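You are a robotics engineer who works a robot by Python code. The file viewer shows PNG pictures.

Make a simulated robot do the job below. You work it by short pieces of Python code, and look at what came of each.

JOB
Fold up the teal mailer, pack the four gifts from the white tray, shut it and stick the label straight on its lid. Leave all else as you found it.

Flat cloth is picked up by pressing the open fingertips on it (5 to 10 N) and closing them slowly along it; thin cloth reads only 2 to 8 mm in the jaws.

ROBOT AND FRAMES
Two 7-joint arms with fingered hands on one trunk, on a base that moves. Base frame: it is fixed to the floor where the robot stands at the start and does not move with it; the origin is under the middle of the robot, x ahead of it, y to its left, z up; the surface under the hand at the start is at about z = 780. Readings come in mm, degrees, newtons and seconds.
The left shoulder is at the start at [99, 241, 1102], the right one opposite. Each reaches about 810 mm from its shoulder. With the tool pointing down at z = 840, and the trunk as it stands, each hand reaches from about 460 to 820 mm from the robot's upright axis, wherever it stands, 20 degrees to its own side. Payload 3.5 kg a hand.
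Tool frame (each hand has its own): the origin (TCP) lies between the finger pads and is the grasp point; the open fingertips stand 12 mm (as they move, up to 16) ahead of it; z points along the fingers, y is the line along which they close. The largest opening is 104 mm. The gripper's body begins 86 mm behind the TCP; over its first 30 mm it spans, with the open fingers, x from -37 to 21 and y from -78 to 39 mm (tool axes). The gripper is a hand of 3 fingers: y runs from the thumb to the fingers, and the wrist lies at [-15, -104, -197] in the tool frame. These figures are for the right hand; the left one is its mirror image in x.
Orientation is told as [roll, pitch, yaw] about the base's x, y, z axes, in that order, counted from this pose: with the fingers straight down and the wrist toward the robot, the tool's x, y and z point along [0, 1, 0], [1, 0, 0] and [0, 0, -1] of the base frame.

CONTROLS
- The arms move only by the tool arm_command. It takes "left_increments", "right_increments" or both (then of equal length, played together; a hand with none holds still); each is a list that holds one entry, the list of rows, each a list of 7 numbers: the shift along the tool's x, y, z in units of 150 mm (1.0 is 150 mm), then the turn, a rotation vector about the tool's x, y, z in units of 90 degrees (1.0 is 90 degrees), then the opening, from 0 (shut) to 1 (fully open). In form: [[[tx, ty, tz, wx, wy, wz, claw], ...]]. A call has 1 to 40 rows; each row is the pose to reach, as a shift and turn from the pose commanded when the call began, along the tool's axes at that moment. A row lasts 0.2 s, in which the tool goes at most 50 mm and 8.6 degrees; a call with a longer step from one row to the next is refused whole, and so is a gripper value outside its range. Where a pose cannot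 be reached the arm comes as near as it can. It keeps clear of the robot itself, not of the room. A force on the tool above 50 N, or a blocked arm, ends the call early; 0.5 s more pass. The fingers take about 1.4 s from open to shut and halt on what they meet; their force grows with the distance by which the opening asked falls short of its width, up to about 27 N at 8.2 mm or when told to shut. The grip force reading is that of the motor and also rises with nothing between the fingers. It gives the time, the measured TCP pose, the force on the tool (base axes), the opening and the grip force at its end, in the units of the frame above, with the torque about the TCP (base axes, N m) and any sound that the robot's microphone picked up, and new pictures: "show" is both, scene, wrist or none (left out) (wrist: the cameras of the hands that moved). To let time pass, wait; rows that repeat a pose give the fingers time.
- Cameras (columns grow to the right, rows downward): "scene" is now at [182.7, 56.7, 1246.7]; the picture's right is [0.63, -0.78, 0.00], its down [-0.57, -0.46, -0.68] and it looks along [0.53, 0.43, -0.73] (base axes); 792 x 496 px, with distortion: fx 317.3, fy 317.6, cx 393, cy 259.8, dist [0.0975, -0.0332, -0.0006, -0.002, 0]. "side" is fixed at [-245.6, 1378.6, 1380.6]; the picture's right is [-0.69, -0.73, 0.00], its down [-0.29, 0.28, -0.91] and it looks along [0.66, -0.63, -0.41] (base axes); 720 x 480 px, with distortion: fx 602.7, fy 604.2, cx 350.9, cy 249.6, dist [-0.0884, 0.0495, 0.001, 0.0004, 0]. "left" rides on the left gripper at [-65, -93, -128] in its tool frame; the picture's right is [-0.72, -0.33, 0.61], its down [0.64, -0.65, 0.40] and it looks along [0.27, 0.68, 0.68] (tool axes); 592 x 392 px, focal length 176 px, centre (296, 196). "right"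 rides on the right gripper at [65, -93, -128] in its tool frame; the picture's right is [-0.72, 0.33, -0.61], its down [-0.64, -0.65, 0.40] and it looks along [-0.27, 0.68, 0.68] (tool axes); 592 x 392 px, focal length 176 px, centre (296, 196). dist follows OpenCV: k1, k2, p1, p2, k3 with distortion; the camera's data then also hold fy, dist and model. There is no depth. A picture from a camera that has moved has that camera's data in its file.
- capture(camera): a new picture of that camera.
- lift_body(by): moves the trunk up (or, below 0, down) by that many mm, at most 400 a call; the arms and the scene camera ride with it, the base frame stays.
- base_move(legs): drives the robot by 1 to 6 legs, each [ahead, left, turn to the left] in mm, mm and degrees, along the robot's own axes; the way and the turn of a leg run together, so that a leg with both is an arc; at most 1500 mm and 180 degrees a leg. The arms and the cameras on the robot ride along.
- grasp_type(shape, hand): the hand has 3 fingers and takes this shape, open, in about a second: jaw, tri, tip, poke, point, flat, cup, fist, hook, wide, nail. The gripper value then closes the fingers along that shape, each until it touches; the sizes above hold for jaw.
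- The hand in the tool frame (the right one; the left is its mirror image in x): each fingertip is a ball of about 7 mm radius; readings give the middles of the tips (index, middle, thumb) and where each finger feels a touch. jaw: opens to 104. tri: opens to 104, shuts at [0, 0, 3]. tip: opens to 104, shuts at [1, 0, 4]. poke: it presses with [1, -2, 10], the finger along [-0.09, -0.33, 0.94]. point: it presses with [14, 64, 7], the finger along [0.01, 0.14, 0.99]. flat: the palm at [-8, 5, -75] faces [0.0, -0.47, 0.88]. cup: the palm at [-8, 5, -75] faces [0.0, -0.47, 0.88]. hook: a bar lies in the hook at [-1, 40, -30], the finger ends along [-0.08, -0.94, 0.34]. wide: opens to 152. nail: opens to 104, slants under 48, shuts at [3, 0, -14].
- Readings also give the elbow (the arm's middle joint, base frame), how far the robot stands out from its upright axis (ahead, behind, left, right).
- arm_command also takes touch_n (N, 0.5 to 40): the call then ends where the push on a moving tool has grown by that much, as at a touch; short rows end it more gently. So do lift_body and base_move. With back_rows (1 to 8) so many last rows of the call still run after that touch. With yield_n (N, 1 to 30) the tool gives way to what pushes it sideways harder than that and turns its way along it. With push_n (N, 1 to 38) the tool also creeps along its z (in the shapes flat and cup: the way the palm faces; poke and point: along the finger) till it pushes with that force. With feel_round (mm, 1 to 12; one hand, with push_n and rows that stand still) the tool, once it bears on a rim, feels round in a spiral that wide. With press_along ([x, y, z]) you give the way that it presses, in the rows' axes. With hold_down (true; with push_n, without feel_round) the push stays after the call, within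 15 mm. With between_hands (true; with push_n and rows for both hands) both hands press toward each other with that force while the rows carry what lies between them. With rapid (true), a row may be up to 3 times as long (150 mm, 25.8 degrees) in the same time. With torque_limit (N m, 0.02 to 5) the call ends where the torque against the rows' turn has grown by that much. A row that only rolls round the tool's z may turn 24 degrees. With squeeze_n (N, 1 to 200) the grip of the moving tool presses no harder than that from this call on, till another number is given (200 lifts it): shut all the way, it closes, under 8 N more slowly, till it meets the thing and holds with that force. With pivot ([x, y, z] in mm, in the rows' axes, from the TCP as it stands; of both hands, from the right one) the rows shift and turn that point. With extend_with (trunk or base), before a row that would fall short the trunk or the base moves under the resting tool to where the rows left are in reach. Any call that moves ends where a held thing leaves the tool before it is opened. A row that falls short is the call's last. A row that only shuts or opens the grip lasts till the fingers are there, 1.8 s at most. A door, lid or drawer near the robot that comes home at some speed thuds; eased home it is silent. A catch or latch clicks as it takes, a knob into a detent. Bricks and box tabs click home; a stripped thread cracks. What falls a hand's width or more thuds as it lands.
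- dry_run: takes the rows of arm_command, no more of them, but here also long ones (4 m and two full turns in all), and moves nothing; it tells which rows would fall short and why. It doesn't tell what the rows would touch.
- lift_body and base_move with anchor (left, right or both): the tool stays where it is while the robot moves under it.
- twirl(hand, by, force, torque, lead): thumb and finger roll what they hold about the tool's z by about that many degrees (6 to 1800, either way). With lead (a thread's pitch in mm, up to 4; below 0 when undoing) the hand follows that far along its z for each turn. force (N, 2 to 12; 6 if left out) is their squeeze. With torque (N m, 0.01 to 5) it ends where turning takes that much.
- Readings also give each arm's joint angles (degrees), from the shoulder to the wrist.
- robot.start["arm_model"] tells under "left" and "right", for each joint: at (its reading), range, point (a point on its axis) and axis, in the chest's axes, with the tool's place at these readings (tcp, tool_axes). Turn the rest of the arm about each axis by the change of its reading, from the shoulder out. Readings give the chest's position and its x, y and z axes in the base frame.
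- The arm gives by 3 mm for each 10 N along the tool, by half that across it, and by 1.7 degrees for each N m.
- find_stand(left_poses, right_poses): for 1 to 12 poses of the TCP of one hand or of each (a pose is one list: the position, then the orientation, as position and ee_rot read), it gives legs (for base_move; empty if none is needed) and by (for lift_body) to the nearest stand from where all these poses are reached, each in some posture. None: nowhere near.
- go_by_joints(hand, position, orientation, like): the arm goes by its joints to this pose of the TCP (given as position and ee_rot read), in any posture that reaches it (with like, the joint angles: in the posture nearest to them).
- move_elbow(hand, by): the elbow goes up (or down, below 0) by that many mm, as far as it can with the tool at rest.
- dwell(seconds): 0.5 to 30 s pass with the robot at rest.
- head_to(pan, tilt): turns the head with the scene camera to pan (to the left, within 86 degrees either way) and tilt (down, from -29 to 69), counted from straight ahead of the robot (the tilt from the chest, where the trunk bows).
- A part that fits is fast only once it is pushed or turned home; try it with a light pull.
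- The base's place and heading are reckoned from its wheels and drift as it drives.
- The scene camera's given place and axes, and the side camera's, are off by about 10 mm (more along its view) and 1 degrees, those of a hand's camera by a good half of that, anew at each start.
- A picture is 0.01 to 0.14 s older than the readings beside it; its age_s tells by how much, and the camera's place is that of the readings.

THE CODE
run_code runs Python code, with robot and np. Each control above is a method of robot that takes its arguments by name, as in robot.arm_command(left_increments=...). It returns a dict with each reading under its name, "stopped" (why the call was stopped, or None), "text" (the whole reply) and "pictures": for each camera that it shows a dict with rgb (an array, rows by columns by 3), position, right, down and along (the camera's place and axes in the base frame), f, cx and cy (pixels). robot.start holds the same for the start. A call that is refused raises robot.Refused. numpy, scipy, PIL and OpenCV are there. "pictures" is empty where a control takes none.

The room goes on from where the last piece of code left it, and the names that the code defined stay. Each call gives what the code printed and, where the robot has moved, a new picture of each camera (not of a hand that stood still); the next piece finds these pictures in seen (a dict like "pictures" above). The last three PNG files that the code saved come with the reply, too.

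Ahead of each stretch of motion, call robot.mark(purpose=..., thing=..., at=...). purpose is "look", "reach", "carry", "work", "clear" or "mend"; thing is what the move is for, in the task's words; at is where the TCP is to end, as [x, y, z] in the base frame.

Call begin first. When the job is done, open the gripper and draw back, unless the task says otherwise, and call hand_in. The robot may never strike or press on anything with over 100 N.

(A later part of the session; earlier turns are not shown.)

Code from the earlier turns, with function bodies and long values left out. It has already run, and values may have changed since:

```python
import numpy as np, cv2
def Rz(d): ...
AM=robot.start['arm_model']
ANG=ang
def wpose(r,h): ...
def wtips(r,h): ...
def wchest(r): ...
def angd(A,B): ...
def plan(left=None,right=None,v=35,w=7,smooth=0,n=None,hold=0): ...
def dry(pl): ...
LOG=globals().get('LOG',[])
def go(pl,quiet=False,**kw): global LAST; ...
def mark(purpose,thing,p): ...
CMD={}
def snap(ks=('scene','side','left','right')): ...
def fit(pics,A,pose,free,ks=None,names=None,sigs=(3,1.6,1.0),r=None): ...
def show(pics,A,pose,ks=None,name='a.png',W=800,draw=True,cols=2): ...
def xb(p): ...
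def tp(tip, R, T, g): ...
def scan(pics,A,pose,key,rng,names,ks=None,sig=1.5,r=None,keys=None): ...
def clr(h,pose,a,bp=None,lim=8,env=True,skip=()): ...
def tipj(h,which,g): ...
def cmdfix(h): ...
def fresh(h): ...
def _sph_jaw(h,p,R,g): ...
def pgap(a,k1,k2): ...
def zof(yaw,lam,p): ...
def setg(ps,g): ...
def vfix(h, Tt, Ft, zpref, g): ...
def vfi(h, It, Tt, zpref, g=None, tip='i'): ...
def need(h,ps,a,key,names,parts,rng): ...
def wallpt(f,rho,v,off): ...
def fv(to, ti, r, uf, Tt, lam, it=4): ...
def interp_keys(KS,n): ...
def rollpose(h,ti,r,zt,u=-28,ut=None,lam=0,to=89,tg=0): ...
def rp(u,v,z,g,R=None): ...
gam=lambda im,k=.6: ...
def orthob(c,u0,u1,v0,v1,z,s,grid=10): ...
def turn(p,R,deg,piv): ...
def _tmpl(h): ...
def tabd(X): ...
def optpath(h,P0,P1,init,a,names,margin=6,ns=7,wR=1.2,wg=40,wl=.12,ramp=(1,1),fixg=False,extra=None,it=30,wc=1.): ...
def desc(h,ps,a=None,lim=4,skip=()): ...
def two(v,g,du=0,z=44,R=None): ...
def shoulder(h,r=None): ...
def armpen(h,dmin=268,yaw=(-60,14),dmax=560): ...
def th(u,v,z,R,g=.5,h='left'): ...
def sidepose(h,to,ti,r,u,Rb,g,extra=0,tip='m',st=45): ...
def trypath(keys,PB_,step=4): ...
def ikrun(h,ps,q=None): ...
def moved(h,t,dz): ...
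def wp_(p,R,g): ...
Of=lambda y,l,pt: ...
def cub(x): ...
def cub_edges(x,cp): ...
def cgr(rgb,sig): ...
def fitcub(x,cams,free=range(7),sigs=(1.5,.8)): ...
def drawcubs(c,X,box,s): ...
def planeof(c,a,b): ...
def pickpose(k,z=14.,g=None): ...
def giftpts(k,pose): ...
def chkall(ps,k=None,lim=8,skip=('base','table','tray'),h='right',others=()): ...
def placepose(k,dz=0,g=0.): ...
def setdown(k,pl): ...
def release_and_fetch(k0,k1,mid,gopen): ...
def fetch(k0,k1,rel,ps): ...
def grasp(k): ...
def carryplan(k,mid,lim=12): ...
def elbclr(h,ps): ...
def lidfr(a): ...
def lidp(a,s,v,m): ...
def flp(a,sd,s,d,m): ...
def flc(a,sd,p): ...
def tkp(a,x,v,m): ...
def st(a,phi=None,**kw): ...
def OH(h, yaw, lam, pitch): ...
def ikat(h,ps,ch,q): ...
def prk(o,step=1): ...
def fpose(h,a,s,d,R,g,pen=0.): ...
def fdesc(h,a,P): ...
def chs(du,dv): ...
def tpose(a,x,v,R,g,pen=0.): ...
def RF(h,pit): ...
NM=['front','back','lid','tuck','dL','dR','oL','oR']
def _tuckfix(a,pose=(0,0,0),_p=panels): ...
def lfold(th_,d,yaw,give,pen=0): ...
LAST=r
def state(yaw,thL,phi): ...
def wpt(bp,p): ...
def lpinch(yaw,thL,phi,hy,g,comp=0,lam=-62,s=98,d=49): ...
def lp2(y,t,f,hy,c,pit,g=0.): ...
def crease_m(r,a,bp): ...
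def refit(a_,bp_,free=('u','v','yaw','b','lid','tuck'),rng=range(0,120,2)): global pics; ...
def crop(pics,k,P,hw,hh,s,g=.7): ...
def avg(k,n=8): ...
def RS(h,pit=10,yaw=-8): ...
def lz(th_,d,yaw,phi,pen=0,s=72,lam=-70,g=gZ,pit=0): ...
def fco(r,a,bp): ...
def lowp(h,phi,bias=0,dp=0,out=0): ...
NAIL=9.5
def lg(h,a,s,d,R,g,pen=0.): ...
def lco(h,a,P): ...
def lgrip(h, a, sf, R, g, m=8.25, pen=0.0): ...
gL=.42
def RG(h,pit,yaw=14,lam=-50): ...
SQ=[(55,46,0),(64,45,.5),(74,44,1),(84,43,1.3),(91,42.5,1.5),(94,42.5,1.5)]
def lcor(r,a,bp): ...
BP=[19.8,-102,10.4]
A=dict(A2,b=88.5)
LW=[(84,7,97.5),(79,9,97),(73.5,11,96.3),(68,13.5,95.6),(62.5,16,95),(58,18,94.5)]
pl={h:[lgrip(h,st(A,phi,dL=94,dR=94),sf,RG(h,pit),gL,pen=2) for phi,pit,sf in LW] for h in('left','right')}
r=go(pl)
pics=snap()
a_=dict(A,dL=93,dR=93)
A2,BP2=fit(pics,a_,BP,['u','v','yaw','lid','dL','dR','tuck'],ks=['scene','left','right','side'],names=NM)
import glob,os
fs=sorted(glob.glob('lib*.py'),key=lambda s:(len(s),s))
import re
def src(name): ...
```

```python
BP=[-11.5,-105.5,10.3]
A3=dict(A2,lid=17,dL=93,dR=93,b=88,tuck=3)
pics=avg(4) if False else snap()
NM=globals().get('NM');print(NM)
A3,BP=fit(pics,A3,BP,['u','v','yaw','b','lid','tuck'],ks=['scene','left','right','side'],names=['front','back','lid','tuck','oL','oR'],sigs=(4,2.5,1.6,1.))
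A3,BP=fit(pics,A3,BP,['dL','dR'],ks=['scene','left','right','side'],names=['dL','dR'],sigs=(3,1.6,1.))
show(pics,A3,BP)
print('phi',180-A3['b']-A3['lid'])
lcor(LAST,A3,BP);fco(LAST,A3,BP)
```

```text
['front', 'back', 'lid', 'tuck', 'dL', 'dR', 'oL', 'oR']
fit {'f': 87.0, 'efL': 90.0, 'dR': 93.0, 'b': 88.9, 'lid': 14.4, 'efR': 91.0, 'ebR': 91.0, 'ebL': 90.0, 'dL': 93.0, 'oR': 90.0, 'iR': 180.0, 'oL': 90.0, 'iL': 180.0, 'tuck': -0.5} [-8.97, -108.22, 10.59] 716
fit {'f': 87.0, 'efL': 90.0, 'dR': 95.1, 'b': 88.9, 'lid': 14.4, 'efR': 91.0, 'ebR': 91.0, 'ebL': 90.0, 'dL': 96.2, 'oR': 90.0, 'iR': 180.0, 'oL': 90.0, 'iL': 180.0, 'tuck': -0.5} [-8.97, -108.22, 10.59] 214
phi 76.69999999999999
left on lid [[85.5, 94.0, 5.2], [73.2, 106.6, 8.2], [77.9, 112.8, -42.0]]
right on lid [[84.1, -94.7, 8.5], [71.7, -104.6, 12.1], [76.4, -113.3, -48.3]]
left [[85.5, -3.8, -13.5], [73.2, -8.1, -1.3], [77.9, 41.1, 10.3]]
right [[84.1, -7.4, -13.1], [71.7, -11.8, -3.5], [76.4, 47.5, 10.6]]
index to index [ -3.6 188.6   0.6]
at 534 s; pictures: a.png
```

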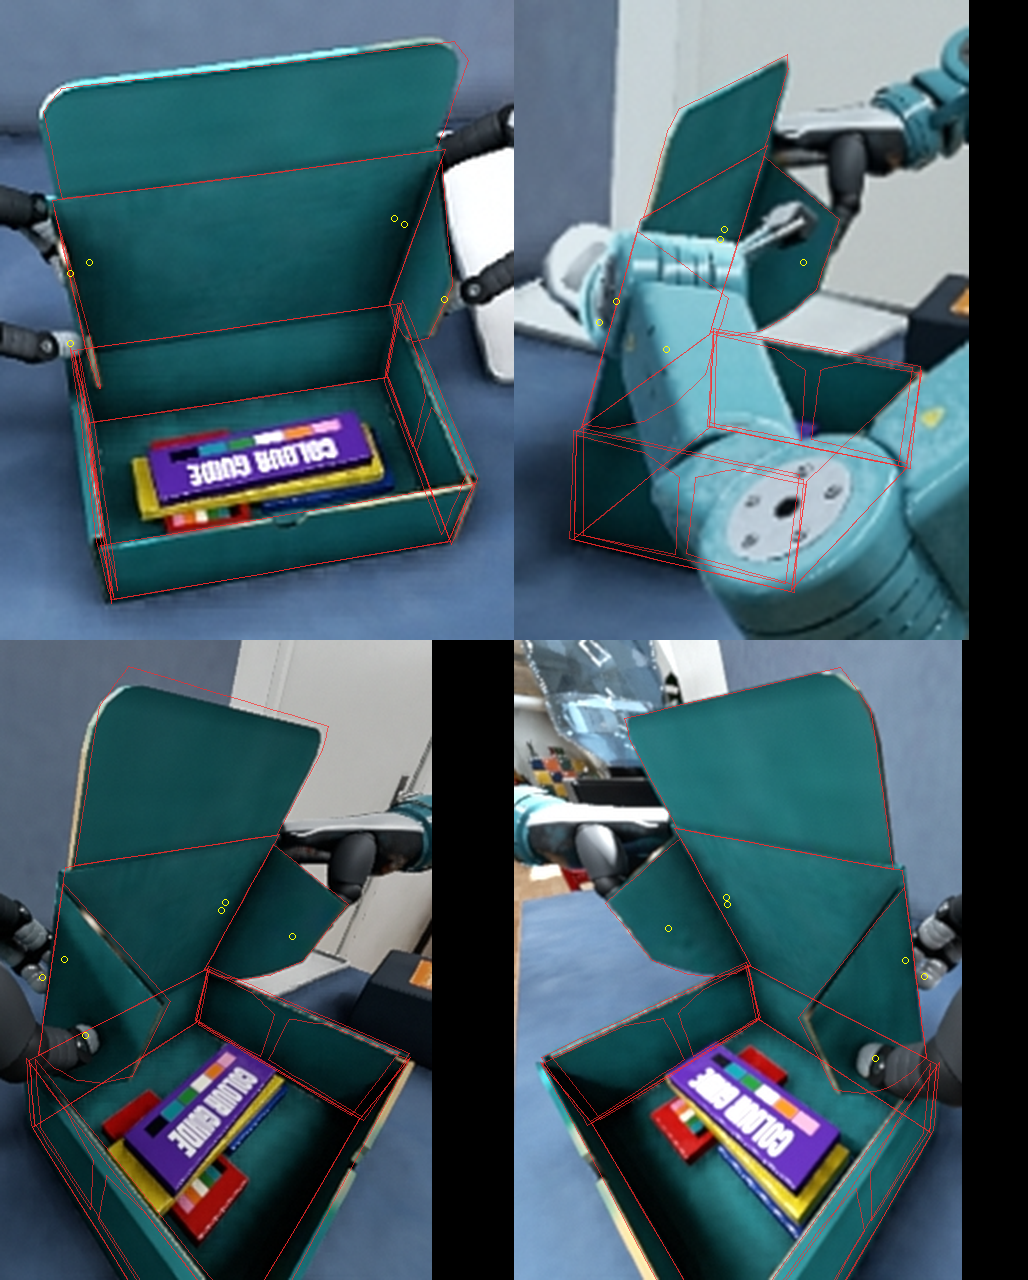

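```python
for r in LOG[-9:]:
    print(r['clock'],r['stopped'])
    for h in('left','right'):
        print('  ',h,np.round(wpose(r,h)[0],1),'F',np.round(np.array(r[h+'_ft_force'])@Rz(ANG),1),'M',np.round(np.array(r[h+'_moment'])@Rz(ANG),2),r[h+'_grip_width'],r[h+'_grasp_force'],np.round(wtips(r,h),1).tolist(),r.get(h+'_touch',''))
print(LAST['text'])
print(src('panels'))
r=robot.capture(camera='scene');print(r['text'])
```

```text
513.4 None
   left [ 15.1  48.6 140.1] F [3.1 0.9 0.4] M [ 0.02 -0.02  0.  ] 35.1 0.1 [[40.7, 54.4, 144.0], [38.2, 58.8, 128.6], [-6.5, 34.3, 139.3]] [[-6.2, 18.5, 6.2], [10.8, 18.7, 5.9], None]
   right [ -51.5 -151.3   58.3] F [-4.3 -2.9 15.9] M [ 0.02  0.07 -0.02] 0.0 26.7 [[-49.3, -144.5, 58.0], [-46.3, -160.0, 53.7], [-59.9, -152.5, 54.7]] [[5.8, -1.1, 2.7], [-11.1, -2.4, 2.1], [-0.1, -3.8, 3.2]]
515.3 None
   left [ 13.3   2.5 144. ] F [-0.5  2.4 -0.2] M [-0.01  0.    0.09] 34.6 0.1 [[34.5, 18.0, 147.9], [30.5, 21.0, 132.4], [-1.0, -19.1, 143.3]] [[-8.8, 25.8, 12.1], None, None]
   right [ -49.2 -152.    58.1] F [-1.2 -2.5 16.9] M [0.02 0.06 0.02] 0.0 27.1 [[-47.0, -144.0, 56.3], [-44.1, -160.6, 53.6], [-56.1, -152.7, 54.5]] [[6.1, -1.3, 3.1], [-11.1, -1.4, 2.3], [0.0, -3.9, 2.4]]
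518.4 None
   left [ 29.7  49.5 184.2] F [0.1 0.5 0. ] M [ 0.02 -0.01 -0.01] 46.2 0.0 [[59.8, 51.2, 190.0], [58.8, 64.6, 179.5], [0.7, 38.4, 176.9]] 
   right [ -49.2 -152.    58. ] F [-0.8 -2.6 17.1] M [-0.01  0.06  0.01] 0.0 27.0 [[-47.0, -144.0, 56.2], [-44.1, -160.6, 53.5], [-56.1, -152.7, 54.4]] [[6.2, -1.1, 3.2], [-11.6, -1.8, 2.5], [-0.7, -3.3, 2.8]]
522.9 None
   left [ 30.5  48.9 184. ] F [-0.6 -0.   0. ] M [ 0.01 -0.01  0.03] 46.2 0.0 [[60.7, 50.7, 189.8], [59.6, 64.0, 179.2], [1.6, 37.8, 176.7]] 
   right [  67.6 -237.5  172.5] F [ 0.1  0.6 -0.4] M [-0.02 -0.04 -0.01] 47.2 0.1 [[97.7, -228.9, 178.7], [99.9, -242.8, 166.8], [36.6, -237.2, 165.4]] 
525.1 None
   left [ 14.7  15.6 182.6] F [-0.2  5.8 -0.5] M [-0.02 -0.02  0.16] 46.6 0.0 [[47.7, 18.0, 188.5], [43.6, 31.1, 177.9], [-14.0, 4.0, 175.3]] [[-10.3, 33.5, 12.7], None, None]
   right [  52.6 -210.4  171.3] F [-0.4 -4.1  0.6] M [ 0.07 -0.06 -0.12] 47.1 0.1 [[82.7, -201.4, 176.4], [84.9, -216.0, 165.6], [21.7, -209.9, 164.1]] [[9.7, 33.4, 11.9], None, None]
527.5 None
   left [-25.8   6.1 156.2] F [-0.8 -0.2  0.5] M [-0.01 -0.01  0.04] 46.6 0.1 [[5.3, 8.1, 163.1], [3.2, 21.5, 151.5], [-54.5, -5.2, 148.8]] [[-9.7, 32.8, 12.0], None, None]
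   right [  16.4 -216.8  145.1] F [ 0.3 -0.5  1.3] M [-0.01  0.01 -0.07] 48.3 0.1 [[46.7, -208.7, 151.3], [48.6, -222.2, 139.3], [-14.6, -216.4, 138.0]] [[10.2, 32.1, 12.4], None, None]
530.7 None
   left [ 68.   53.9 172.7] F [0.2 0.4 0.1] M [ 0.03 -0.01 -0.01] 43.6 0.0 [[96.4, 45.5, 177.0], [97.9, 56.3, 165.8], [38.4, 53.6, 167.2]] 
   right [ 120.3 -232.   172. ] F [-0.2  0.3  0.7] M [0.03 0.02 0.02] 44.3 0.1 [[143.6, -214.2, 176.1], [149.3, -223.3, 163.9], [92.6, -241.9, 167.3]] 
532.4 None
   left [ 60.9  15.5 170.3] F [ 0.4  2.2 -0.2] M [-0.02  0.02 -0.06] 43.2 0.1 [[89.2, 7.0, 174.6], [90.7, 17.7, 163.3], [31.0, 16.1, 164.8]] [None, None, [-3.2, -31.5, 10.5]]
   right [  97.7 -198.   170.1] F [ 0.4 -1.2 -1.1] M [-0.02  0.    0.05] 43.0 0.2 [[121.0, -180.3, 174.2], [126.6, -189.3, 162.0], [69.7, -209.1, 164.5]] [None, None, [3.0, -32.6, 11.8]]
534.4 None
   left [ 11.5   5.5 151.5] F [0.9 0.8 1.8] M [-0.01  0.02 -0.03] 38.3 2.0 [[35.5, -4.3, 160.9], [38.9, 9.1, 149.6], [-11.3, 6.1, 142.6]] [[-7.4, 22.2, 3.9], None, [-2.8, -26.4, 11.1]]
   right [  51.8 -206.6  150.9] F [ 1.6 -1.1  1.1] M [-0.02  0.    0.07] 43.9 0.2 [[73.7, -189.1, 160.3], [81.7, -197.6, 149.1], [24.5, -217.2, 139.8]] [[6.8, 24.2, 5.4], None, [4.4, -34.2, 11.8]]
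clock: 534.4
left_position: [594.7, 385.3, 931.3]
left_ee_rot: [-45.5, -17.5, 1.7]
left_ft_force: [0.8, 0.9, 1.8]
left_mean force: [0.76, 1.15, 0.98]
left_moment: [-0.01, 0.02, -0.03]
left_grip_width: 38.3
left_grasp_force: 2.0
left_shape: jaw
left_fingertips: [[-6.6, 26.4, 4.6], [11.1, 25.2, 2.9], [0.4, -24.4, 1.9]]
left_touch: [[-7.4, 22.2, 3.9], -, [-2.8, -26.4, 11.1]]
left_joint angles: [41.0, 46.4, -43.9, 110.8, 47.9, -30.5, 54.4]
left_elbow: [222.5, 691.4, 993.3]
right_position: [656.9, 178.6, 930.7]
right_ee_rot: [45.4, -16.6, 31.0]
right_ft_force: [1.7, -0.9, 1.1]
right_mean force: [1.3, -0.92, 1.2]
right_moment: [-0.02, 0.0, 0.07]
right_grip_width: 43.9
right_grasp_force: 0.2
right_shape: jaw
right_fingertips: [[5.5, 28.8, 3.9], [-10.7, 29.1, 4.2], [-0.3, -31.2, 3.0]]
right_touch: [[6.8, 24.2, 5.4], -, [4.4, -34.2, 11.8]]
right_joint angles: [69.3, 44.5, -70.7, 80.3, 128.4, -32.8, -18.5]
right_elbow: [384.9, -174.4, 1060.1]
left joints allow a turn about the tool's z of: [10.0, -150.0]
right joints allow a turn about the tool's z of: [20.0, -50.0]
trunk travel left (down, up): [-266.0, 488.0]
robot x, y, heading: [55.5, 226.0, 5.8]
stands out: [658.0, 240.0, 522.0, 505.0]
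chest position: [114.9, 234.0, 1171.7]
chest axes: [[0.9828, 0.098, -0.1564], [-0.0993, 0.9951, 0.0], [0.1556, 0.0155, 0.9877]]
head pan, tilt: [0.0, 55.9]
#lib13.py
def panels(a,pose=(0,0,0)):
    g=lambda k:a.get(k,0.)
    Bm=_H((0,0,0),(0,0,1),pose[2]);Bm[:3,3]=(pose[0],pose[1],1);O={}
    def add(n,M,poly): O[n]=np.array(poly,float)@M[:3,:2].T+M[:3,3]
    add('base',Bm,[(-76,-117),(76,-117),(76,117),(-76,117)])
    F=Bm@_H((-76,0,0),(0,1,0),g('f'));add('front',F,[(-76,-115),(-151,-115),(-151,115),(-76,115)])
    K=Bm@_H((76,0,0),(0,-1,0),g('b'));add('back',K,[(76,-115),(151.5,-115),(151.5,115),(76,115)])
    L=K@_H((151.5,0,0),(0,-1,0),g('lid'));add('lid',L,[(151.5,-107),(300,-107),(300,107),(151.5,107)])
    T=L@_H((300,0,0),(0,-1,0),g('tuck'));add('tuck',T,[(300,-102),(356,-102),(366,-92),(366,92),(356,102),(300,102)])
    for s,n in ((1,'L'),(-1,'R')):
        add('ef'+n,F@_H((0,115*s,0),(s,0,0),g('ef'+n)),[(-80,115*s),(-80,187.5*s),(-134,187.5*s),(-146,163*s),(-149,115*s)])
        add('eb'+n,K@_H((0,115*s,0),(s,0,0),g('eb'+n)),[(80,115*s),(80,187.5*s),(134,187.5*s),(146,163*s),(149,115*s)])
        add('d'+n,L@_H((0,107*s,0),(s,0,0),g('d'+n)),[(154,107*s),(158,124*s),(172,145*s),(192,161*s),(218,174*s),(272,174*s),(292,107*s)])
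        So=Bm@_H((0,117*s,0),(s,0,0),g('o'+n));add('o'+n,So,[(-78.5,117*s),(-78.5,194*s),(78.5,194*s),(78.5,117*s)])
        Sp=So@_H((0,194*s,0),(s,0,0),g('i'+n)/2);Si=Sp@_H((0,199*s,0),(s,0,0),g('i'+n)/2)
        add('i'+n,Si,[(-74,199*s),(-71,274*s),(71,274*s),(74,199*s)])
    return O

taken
at 534 s; pictures: none, as the robot has not moved
```

```python
for n in ['dry','ikat','prk','clr','gap','handgap','postures','gbj','wchest','bR','bx','xb','dense','sample','cost','rows_of','mark','ori','OL','robot_spheres','wtips','wpt']: print(src(n))
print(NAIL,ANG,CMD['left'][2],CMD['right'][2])
```

```text
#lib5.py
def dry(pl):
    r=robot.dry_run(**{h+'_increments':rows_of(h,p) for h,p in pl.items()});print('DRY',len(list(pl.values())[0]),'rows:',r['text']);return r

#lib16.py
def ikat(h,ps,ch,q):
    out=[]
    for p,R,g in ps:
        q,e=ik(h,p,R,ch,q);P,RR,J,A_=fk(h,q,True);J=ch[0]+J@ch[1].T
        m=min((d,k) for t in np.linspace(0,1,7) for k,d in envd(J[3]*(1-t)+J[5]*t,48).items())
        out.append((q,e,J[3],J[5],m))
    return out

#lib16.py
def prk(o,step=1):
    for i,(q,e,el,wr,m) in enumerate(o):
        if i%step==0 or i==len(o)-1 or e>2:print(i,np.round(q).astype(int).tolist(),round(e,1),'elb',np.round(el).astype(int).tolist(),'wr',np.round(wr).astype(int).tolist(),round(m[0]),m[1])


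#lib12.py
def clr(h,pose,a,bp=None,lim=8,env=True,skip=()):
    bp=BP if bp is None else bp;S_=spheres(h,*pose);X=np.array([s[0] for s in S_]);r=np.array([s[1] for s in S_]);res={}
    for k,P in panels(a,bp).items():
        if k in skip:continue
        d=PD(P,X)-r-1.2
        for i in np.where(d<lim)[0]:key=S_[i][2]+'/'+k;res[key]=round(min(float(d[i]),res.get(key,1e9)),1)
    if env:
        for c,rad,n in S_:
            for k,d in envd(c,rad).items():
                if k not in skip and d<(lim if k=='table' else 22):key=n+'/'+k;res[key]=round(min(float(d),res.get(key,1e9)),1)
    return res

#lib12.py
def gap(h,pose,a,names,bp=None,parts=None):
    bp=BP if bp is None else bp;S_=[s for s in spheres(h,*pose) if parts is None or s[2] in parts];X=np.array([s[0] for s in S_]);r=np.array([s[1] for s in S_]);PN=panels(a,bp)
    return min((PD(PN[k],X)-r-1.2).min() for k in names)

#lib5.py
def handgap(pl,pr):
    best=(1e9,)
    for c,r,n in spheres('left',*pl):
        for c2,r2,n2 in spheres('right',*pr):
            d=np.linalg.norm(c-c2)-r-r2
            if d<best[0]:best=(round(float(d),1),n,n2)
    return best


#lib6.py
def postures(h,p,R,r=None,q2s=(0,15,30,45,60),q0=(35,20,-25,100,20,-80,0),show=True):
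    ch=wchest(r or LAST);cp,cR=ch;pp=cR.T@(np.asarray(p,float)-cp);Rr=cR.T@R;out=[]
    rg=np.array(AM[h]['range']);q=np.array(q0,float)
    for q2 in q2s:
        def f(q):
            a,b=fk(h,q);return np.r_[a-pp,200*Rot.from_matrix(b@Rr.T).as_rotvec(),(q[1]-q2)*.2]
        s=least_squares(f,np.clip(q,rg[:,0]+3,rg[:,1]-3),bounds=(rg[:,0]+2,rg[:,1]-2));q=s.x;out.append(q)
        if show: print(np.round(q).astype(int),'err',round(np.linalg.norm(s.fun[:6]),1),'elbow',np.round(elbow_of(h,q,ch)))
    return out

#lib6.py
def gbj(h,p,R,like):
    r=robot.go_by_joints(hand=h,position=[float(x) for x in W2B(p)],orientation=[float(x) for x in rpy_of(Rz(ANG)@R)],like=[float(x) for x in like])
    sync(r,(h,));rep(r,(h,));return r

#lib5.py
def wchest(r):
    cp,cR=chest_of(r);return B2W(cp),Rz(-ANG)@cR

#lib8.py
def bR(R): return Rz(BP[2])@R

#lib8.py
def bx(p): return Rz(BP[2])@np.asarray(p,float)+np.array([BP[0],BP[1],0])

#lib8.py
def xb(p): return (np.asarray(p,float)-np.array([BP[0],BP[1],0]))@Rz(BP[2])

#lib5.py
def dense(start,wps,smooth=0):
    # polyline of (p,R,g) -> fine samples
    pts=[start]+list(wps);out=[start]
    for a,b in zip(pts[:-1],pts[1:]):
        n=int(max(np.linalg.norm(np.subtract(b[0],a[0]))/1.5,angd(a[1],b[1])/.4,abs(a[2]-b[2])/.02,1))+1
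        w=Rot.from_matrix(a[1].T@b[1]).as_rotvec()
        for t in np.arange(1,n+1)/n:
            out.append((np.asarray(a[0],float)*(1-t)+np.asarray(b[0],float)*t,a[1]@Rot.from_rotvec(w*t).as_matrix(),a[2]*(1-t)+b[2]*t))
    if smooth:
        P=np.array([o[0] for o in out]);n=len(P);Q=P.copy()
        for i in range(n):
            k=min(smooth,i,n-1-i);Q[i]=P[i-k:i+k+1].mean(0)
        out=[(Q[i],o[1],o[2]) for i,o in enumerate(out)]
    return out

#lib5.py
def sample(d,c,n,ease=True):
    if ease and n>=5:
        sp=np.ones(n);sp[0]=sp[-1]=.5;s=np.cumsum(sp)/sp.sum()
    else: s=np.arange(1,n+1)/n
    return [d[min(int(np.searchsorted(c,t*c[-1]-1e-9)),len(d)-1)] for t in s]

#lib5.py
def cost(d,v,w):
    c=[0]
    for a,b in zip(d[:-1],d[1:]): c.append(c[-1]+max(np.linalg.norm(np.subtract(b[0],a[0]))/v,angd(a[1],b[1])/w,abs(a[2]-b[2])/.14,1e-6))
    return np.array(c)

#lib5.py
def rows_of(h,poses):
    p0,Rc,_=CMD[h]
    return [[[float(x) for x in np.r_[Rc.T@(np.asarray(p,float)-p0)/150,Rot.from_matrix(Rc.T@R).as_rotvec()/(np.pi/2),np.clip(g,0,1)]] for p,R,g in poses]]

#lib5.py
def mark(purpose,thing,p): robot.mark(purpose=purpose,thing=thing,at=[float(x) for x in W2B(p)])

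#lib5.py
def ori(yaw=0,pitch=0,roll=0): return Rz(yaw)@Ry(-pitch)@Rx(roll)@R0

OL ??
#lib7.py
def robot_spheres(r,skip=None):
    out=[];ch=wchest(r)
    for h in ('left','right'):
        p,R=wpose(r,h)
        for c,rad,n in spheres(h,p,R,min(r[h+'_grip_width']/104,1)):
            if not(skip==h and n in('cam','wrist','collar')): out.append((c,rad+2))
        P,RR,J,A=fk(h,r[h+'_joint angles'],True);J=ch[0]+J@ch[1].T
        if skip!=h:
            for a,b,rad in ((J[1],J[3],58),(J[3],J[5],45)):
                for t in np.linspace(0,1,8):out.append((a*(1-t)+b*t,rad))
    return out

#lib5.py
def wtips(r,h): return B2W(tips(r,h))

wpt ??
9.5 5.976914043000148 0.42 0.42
at 534 s; pictures: none, as the robot has not moved
```

```python
A3=dict(A3,dL=92,dR=92,tuck=0)
def lc(a,p):
    H,S_,N=lidfr(a);x=xb(p)-H;return np.array([x@S_,x[1],-x@N])
def tipsb(h,P): return [P[0]+P[1]@tipj(h,t,P[2]) for t in 'imt']
def lgrip2(h,a,sf,R,g,m=8.25,pen=0.):
    P=lgrip(h,a,sf,R,g,m,pen);return P
ch=wchest(LAST)
for pit in (18,26,32):
  for h in ('left','right'):
    sd=1 if h=='left' else -1;print(h,pit)
    ps=[]
    for phi,sf in ((90,138),(77,132),(65,122),(55,112),(45,100)):
        a=st(A3,phi);P=lgrip(h,a,sf,RG(h,pit),.46);T=tipsb(h,P);ps.append(P)
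        n=-(P[1].T@Rz(BP[2])@lidfr(a)[2])
        print('  ',phi,'i',np.round(lc(a,T[0])),'m',np.round(lc(a,T[1])),'t',np.round(flc(a,sd,xb(T[2]))),'normal in tool',np.round(-n,2),{k:v for k,v in clr(h,P,a,lim=3).items()})
    prk(ikat(h,ps,ch,np.array(LAST[h+'_joint angles'])),2)
print(AM['left']['range'],AM['right']['range'])
```

```text
left 18
   90 i [138.  96.   8.] m [126. 107.  15.] t [116.  47.  11.] normal in tool [-0.38 -0.92 -0.02] {'finger/lid': 0.1, 'finger/tuck': 1.5, 'thumb/dL': 2.1, 'finger/dL': 2.6}
   77 i [132.  96.   8.] m [119. 106.  12.] t [123.  51.  11.] normal in tool [-0.22 -0.97  0.13] {'finger/lid': -0.0, 'thumb/dL': 2.1}
   65 i [122.  96.   8.] m [108. 106.   9.] t [125.  51.  11.] normal in tool [-0.06 -0.96  0.26] {'finger/lid': -0.1, 'thumb/dL': 2.1, 'finger/dL': 1.0}
   55 i [112.  96.   8.] m [ 98. 107.   7.] t [126.  50.  11.] normal in tool [ 0.08 -0.93  0.37] {'finger/lid': -1.4, 'thumb/dL': 2.1, 'finger/dL': -1.4}
   45 i [100.  96.   8.] m [ 87. 107.   4.] t [124.  47.  11.] normal in tool [ 0.21 -0.86  0.46] {'finger/lid': -3.7, 'thumb/dL': 2.1, 'finger/dL': -3.7}
0 [48, 47, -43, 111, 54, -37, 55] 0.0 elb [-303, 352, 232] wr [-98, 172, 294] 215 table
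2 [37, 49, -39, 122, 42, -37, 62] 0.0 elb [-339, 360, 213] wr [-149, 162, 270] 207 table
4 [30, 48, -39, 122, 36, -33, 63] 0.0 elb [-363, 358, 196] wr [-170, 158, 232] 182 table
right 18
   90 i [138. -96.   8.] m [ 126. -107.   15.] t [116.  47.  11.] normal in tool [ 0.38 -0.92 -0.02] {'finger/lid': 0.1, 'finger/tuck': 1.5, 'thumb/dR': 2.1, 'finger/dR': 2.6}
   77 i [132. -96.   8.] m [ 119. -106.   12.] t [123.  51.  11.] normal in tool [ 0.22 -0.97  0.13] {'finger/lid': -0.0, 'thumb/dR': 2.1}
   65 i [122. -96.   8.] m [ 108. -106.    9.] t [125.  51.  11.] normal in tool [ 0.06 -0.96  0.26] {'finger/lid': -0.1, 'thumb/dR': 2.1, 'finger/dR': 1.0}
   55 i [112. -96.   8.] m [  98. -107.    7.] t [126.  50.  11.] normal in tool [-0.08 -0.93  0.37] {'finger/lid': -1.4, 'thumb/dR': 2.1, 'finger/dR': -1.4}
   45 i [100. -96.   8.] m [  87. -107.    4.] t [124.  47.  11.] normal in tool [-0.21 -0.86  0.46] {'finger/lid': -3.7, 'thumb/dR': 2.1, 'finger/dR': -3.7}
0 [76, 44, -71, 78, 128, -36, -14] 0.0 elb [-242, -525, 305] wr [9, -401, 294] 170 disp
2 [71, 52, -72, 92, 127, -29, -13] 0.0 elb [-278, -558, 299] wr [-42, -411, 270] 146 disp
4 [64, 54, -71, 94, 128, -27, -19] 0.0 elb [-295, -564, 281] wr [-63, -415, 232] 108 disp
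left 26
   90 i [138.  97.   8.] m [127. 107.  16.] t [108.  44.  11.] normal in tool [-0.48 -0.87 -0.12] {'finger/lid': -0.2, 'finger/tuck': 0.6, 'thumb/dL': 2.1, 'finger/dL': 1.8}
   77 i [132.  96.   8.] m [120. 107.  14.] t [115.  49.  11.] normal in tool [-0.32 -0.95  0.04] {'finger/lid': 0.0, 'thumb/dL': 2.1, 'finger/dL': 2.3}
   65 i [122.  96.   8.] m [109. 106.  11.] t [117.  51.  11.] normal in tool [-0.17 -0.97  0.17] {'finger/lid': -0.0, 'thumb/dL': 2.1, 'finger/dL': 2.8}
   55 i [112.  96.   8.] m [ 98. 106.   9.] t [117.  51.  11.] normal in tool [-0.03 -0.96  0.28] {'finger/lid': -0.1, 'thumb/dL': 2.1, 'finger/dL': 0.5}
   45 i [100.  96.   8.] m [ 87. 107.   6.] t [116.  49.  11.] normal in tool [ 0.1  -0.92  0.38] {'finger/lid': -1.9, 'thumb/dL': 2.1, 'finger/dL': -1.9}
0 [45, 47, -42, 112, 46, -31, 53] 0.0 elb [-314, 351, 222] wr [-108, 170, 276] 205 table
2 [32, 47, -37, 122, 34, -32, 59] 0.0 elb [-353, 354, 198] wr [-159, 160, 252] 194 table
4 [24, 46, -36, 122, 28, -28, 59] 0.0 elb [-379, 350, 181] wr [-179, 157, 215] 167 table
right 26
   90 i [138. -97.   8.] m [ 127. -107.   16.] t [108.  44.  11.] normal in tool [ 0.48 -0.87 -0.12] {'finger/lid': -0.2, 'finger/tuck': 0.6, 'thumb/dR': 2.1, 'finger/dR': 1.8}
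   77 i [132. -96.   8.] m [ 120. -107.   14.] t [115.  49.  11.] normal in tool [ 0.32 -0.95  0.04] {'finger/lid': 0.0, 'thumb/dR': 2.1, 'finger/dR': 2.3}
   65 i [122. -96.   8.] m [ 109. -106.   11.] t [117.  51.  11.] normal in tool [ 0.17 -0.97  0.17] {'finger/lid': -0.0, 'thumb/dR': 2.1, 'finger/dR': 2.8}
   55 i [112. -96.   8.] m [  98. -106.    9.] t [117.  51.  11.] normal in tool [ 0.03 -0.96  0.28] {'finger/lid': -0.1, 'thumb/dR': 2.1, 'finger/dR': 0.5}
   45 i [100. -96.   8.] m [  87. -107.    6.] t [116.  49.  11.] normal in tool [-0.1  -0.92  0.38] {'finger/lid': -1.9, 'thumb/dR': 2.1, 'finger/dR': -1.9}
0 [70, 44, -66, 80, 129, -33, -24] 0.0 elb [-251, -527, 286] wr [0, -403, 276] 152 disp
2 [64, 52, -66, 93, 130, -26, -25] 0.0 elb [-289, -558, 279] wr [-52, -413, 252] 128 disp
4 [56, 53, -63, 95, 132, -25, -32] 0.0 elb [-308, -561, 260] wr [-72, -417, 214] 90 disp
left 32
   90 i [138.  97.   8.] m [128. 107.  17.] t [103.  40.  11.] normal in tool [-0.54 -0.82 -0.18] {'finger/lid': -0.9, 'finger/tuck': -0.0, 'thumb/dL': 2.1, 'finger/dL': 1.2}
   77 i [132.  96.   8.] m [120. 107.  15.] t [109.  47.  11.] normal in tool [-0.4  -0.92 -0.03] {'finger/lid': 0.1, 'thumb/dL': 2.1, 'finger/dL': 1.6}
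   65 i [122.  96.   8.] m [109. 107.  12.] t [111.  50.  11.] normal in tool [-0.25 -0.96  0.11] {'finger/lid': -0.0, 'thumb/dL': 2.1, 'finger/dL': 2.9}
   55 i [112.  96.   8.] m [ 99. 106.  10.] t [111.  51.  11.] normal in tool [-0.12 -0.97  0.22] {'finger/lid': -0.1, 'thumb/dL': 2.1, 'finger/dL': 1.9}
   45 i [100.  96.   8.] m [ 86. 106.   8.] t [110.  51.  11.] normal in tool [ 0.02 -0.95  0.33] {'finger/lid': -0.5, 'thumb/dL': 2.1, 'finger/dL': -0.4}
0 [41, 46, -40, 113, 40, -26, 51] 0.0 elb [-322, 349, 212] wr [-113, 169, 262] 195 table
2 [28, 45, -35, 122, 30, -28, 55] 0.0 elb [-364, 348, 186] wr [-165, 159, 238] 183 table
4 [20, 44, -34, 122, 24, -24, 55] 0.0 elb [-391, 342, 169] wr [-185, 155, 200] 154 table
right 32
   90 i [138. -97.   8.] m [ 128. -107.   17.] t [103.  40.  11.] normal in tool [ 0.54 -0.82 -0.18] {'finger/lid': -0.9, 'finger/tuck': -0.0, 'thumb/dR': 2.1, 'finger/dR': 1.2}
   77 i [132. -96.   8.] m [ 120. -107.   15.] t [109.  47.  11.] normal in tool [ 0.4  -0.92 -0.03] {'finger/lid': 0.1, 'thumb/dR': 2.1, 'finger/dR': 1.6}
   65 i [122. -96.   8.] m [ 109. -107.   12.] t [111.  50.  11.] normal in tool [ 0.25 -0.96  0.11] {'finger/lid': -0.0, 'thumb/dR': 2.1, 'finger/dR': 2.9}
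   55 i [112. -96.   8.] m [  99. -106.   10.] t [111.  51.  11.] normal in tool [ 0.12 -0.97  0.22] {'finger/lid': -0.1, 'thumb/dR': 2.1, 'finger/dR': 1.9}
   45 i [100. -96.   8.] m [  86. -106.    8.] t [110.  51.  11.] normal in tool [-0.02 -0.95  0.33] {'finger/lid': -0.5, 'thumb/dR': 2.1, 'finger/dR': -0.4}
0 [65, 43, -60, 81, 131, -31, -33] 0.0 elb [-259, -525, 269] wr [-6, -405, 262] 138 disp
2 [57, 51, -59, 93, 132, -25, -34] 0.0 elb [-298, -555, 261] wr [-57, -414, 238] 114 disp
4 [49, 51, -56, 94, 134, -25, -42] 0.0 elb [-318, -556, 240] wr [-78, -418, 200] 76 disp
[[-66.0, 170.0], [-23.0, 147.0], [-147.0, 147.0], [2.0, 144.0], [-164.0, 164.0], [-115.0, 115.0], [-172.0, 172.0]] [[-66.0, 170.0], [-23.0, 147.0], [-147.0, 147.0], [2.0, 144.0], [-164.0, 164.0], [-115.0, 115.0], [-172.0, 172.0]]
at 534 s; pictures: none, as the robot has not moved
```

```python
def Rcl(a,kap,rho,tau,h='left'):
    sd=1 if h=='left' else -1;H,S_,N=lidfr(a);V=np.array([0,sd,0.]);k,r_,t=np.radians([kap,rho,tau])
    y=-N-np.tan(r_)*S_-np.tan(t)*V;y/=np.linalg.norm(y);z=-V*np.cos(k)-S_*np.sin(k);z-=y*(z@y);z/=np.linalg.norm(z)
    return np.c_[np.cross(y,z),y,z]
def pcl(a,R,s,v,g,h='left',gp=0.):
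    # thumb ball under the flap's lower edge
    return tp(lidp(a,s,v,-(67+7.2+gp)),R,tipj(h,'t',g),g)
a=st(A3,45);Pg=lgrip('left',a,100,RG('left',32),.46)
H,S_,N=lidfr(a);Rg=RG('left',32);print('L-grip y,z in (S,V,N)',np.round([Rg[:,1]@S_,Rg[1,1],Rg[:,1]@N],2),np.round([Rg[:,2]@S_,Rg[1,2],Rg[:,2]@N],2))
for kap,rho,tau in((20,10,0),(30,10,0),(35,10,3),(40,10,3),(35,0,3),(35,18,3)):
    R=Rcl(a,kap,rho,tau);g=.67;P=pcl(a,R,102,100,g);T=tipsb('left',P)
    print((kap,rho,tau),'turn',round(angd(R,Rg)),[np.round(lc(a,t)).tolist() for t in T],'tz',round(T[2][2]),clr('left',P,a,lim=6))
    prk(ikat('left',[P],ch,np.array([20,44,-34,122,24,-24,55.])))
print(src('spheres'))
```

```text
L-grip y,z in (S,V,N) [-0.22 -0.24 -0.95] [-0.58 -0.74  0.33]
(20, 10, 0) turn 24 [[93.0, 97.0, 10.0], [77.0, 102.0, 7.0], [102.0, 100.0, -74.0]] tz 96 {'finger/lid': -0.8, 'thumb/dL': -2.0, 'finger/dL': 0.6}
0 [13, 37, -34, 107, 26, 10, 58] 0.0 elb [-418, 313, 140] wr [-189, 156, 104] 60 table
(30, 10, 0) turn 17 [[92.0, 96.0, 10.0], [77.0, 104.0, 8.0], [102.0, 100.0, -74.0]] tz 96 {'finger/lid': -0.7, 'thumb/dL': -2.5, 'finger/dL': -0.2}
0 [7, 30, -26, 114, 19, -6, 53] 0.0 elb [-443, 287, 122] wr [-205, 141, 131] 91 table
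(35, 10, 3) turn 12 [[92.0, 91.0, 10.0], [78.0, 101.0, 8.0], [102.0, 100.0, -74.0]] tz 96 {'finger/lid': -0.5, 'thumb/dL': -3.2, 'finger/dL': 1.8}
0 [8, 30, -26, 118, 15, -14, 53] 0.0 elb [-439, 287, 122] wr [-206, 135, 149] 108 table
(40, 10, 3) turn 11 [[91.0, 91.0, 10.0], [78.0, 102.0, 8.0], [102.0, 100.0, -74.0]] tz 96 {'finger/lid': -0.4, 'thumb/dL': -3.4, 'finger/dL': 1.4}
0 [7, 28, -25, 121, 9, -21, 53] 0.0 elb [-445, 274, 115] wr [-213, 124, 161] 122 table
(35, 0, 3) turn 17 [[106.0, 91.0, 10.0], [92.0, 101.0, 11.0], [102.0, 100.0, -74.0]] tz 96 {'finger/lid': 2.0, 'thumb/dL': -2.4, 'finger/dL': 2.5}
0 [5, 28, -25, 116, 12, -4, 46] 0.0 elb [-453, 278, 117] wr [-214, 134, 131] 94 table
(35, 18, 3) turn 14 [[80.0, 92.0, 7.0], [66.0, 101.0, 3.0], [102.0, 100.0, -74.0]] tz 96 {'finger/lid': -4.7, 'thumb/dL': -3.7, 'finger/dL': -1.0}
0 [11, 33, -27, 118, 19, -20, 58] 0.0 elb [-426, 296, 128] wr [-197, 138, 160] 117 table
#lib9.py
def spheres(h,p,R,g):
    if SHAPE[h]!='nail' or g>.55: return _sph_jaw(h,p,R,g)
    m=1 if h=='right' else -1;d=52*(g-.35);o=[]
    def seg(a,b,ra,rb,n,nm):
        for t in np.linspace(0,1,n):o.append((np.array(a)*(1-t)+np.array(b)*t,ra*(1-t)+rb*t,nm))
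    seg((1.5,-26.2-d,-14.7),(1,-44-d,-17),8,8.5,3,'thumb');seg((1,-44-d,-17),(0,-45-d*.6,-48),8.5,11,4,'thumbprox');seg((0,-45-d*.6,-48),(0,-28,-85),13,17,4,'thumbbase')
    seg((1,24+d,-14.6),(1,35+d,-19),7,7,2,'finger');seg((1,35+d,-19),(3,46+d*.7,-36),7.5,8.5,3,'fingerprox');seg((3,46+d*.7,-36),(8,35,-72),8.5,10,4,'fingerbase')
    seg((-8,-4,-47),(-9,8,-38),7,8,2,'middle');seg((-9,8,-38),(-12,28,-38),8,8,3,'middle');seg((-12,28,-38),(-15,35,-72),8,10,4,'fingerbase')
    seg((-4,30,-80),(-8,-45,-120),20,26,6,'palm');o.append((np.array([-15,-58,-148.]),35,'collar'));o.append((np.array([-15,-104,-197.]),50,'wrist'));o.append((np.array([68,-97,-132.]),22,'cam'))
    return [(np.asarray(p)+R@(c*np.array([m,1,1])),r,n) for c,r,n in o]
at 534 s; pictures: none, as the robot has not moved
```

```python
A3=dict(A3,dL=95,dR=95)
def LG(h,phi,sf,pit=32,m=8.25,g=.46,a=None): return lgrip(h,st(a or A3,phi),sf,RG(h,pit),g,m)
W1={h:[LG(h,84,88,20),LG(h,89,98,23,10),LG(h,89.5,126,30,11),LG(h,89,140,32,10)] for h in('left','right')}
for h in W1:
    sd=1 if h=='left' else -1
    print(h,np.round(CMD[h][0],1),[np.round(p[0],1).tolist() for p in W1[h]],[np.round(flc(st(A3,f),sd,xb(tipsb(h,p)[2]))).tolist() for f,p in zip((84,89,89.5,89),W1[h])])
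pl=plan(left=W1['left'],right=W1['right'],v=16,w=4,smooth=4);r=dry(pl)
if 'short' not in r['text'].replace('no row','').split('fingertips')[0] or True:
    pass
```

```text
left [ 10.5   5.3 150.5] [[20.7, 6.9, 152.8], [30.4, 9.1, 161.3], [33.7, 10.2, 186.2], [31.9, 9.8, 199.4]] [[70.0, 48.0, 11.0], [72.0, 43.0, 11.0], [93.0, 38.0, 11.0], [106.0, 39.0, 11.0]]
right [  49.2 -205.6  150.5] [[60.2, -204.8, 152.8], [70.1, -203.4, 161.3], [73.6, -203.2, 186.2], [71.8, -203.5, 199.4]] [[70.0, 48.0, 11.0], [72.0, 43.0, 11.0], [93.0, 38.0, 11.0], [106.0, 39.0, 11.0]]
DRY 6 rows: every row is in reach
left fingertips at the last pose, as now bent (base frame): [[638.0, 385.0, 994.0], [642.0, 398.0, 984.0], [596.0, 391.0, 966.0]]
right fingertips at the last pose, as now bent (base frame): [[693.0, 203.0, 995.0], [705.0, 195.0, 985.0], [654.0, 172.0, 962.0]]
at 534 s; pictures: scene, side
```

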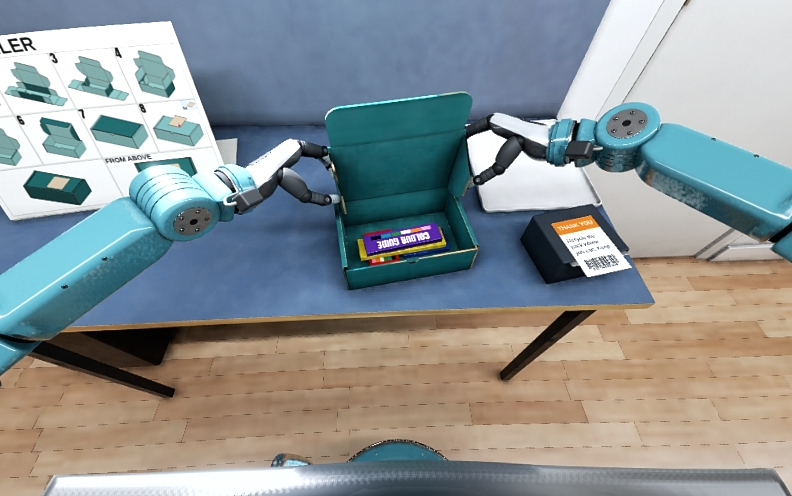

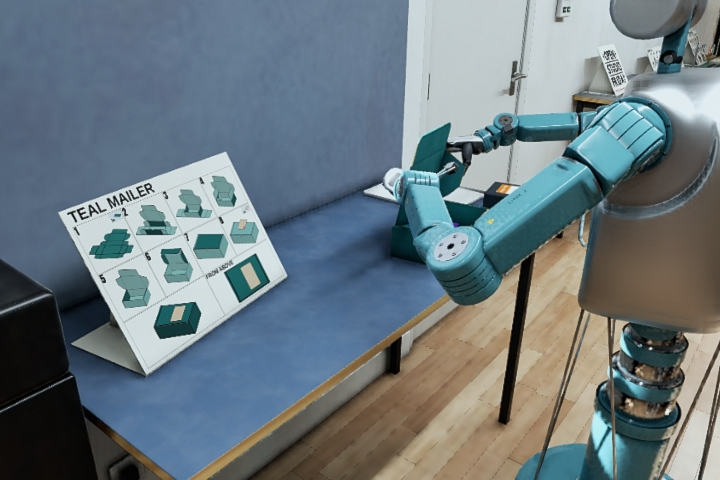

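```python
mark('mend','mailer lid',W1['left'][-1][0]);r=go(pl)
W2={h:[LG(h,f,s) for f,s in((85,139),(80,137),(75,133.5),(69,128.5))] for h in('left','right')}
mark('work','mailer lid',W2['left'][-1][0]);r=go(plan(left=W2['left'],right=W2['right'],v=9,w=4))
pics=snap();A4=st(A3,72)
A4,BP2=fit(pics,A4,BP,['u','v','yaw','lid','tuck'],ks=['scene','left','right','side'],names=['front','back','lid','tuck','oL','oR'],sigs=(5,2.5,1.6,1.))
print('phi',180-A4['b']-A4['lid']);lcor(LAST,A4,BP2);fco(LAST,A4,BP2);show(pics,A4,BP2)
```

```text
t 536.1 stopped: None | left joints allow a turn about the tool's z of: [10.0, -150.0] / right joints allow a turn about the tool's z of: [10.0, -60.0]
  left p [ 32.8  11.3 199.7] err [0.9 1.4 0.3] 0.3 F [-0.7  1.3 -1.4] M [ 0.04  0.01 -0.06] w 48.5 0.1 {'left_touch': [None, None, [-3.4, -36.5, 11.2]]}
     tips [[57.7, 1.4, 216.8], [66.2, 13.5, 206.7], [5.8, 11.9, 181.1]] q [42, 46, -41, 112, 41, -26, 51] elb [-319.  347.  216.]
  right p [  70.7 -203.6  200.3] err [-1.1 -0.   0.9] 0.6 F [ 0.8 -1.7 -0.8] M [-0.02  0.01  0.  ] w 48.4 0.0 {'right_touch': [[9.1, 25.5, 3.1], None, [2.5, -36.2, 11.4]]}
     tips [[91.4, -184.8, 217.3], [101.8, -194.2, 207.0], [46.6, -214.3, 181.8]] q [67, 44, -62, 81, 132, -31, -32] elb [-258. -527.  277.]
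t 538.0 stopped: None | left joints allow a turn about the tool's z of: [310.0, -90.0] / right joints allow a turn about the tool's z of: [10.0, -90.0]
  left p [-11.3   1.6 182.7] err [1.8 1.1 0.5] 0.3 F [1.  1.  0.3] M [ 0.05 -0.03 -0.01] w 47.7 0.0 {'left_touch': [[-8.0, 25.3, 4.3], None, [-4.2, -35.0, 11.0]]}
     tips [[13.7, -8.2, 199.8], [22.2, 3.9, 189.6], [-37.8, 2.7, 164.1]] q [32, 46, -36, 121, 31, -29, 56] elb [-354.  350.  195.]
  right p [  26.6 -212.4  184.1] err [ 0.  -1.3  1.9] 0.6 F [ 1.5 -0.3  0.4] M [-0.04 -0.01  0.01] w 48.5 0.0 {'right_touch': [[8.9, 25.9, 4.3], None, [4.0, -35.0, 12.0]]}
     tips [[46.7, -193.7, 200.6], [57.6, -203.1, 190.8], [2.5, -223.1, 165.6]] q [60, 51, -62, 93, 131, -25, -31] elb [-290. -557.  266.]
fit {'f': 87.0, 'efL': 90.0, 'dR': 95.0, 'b': 88.9, 'lid': 16.2, 'efR': 91.0, 'ebR': 91.0, 'ebL': 90.0, 'dL': 95.0, 'oR': 90.0, 'iR': 180.0, 'oL': 90.0, 'iL': 180.0, 'tuck': -1.1} [-21.46, -110.46, 10.44] 774
phi 74.89999999999999
left on lid [[125.4, 94.2, 8.6], [112.8, 104.5, 16.1], [103.6, 114.2, -47.7]]
right on lid [[126.5, -94.2, 7.7], [114.7, -105.5, 13.9], [105.4, -115.1, -48.6]]
left [[125.4, -7.4, -13.5], [112.8, -15.8, -3.8], [103.6, 46.9, 11.4]]
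right [[126.5, -6.6, -13.4], [114.7, -13.7, -2.7], [105.4, 47.7, 12.3]]
index to index [  1.1 188.5  -0.8]
at 538 s; pictures: scene, right, left, side, a.png
```

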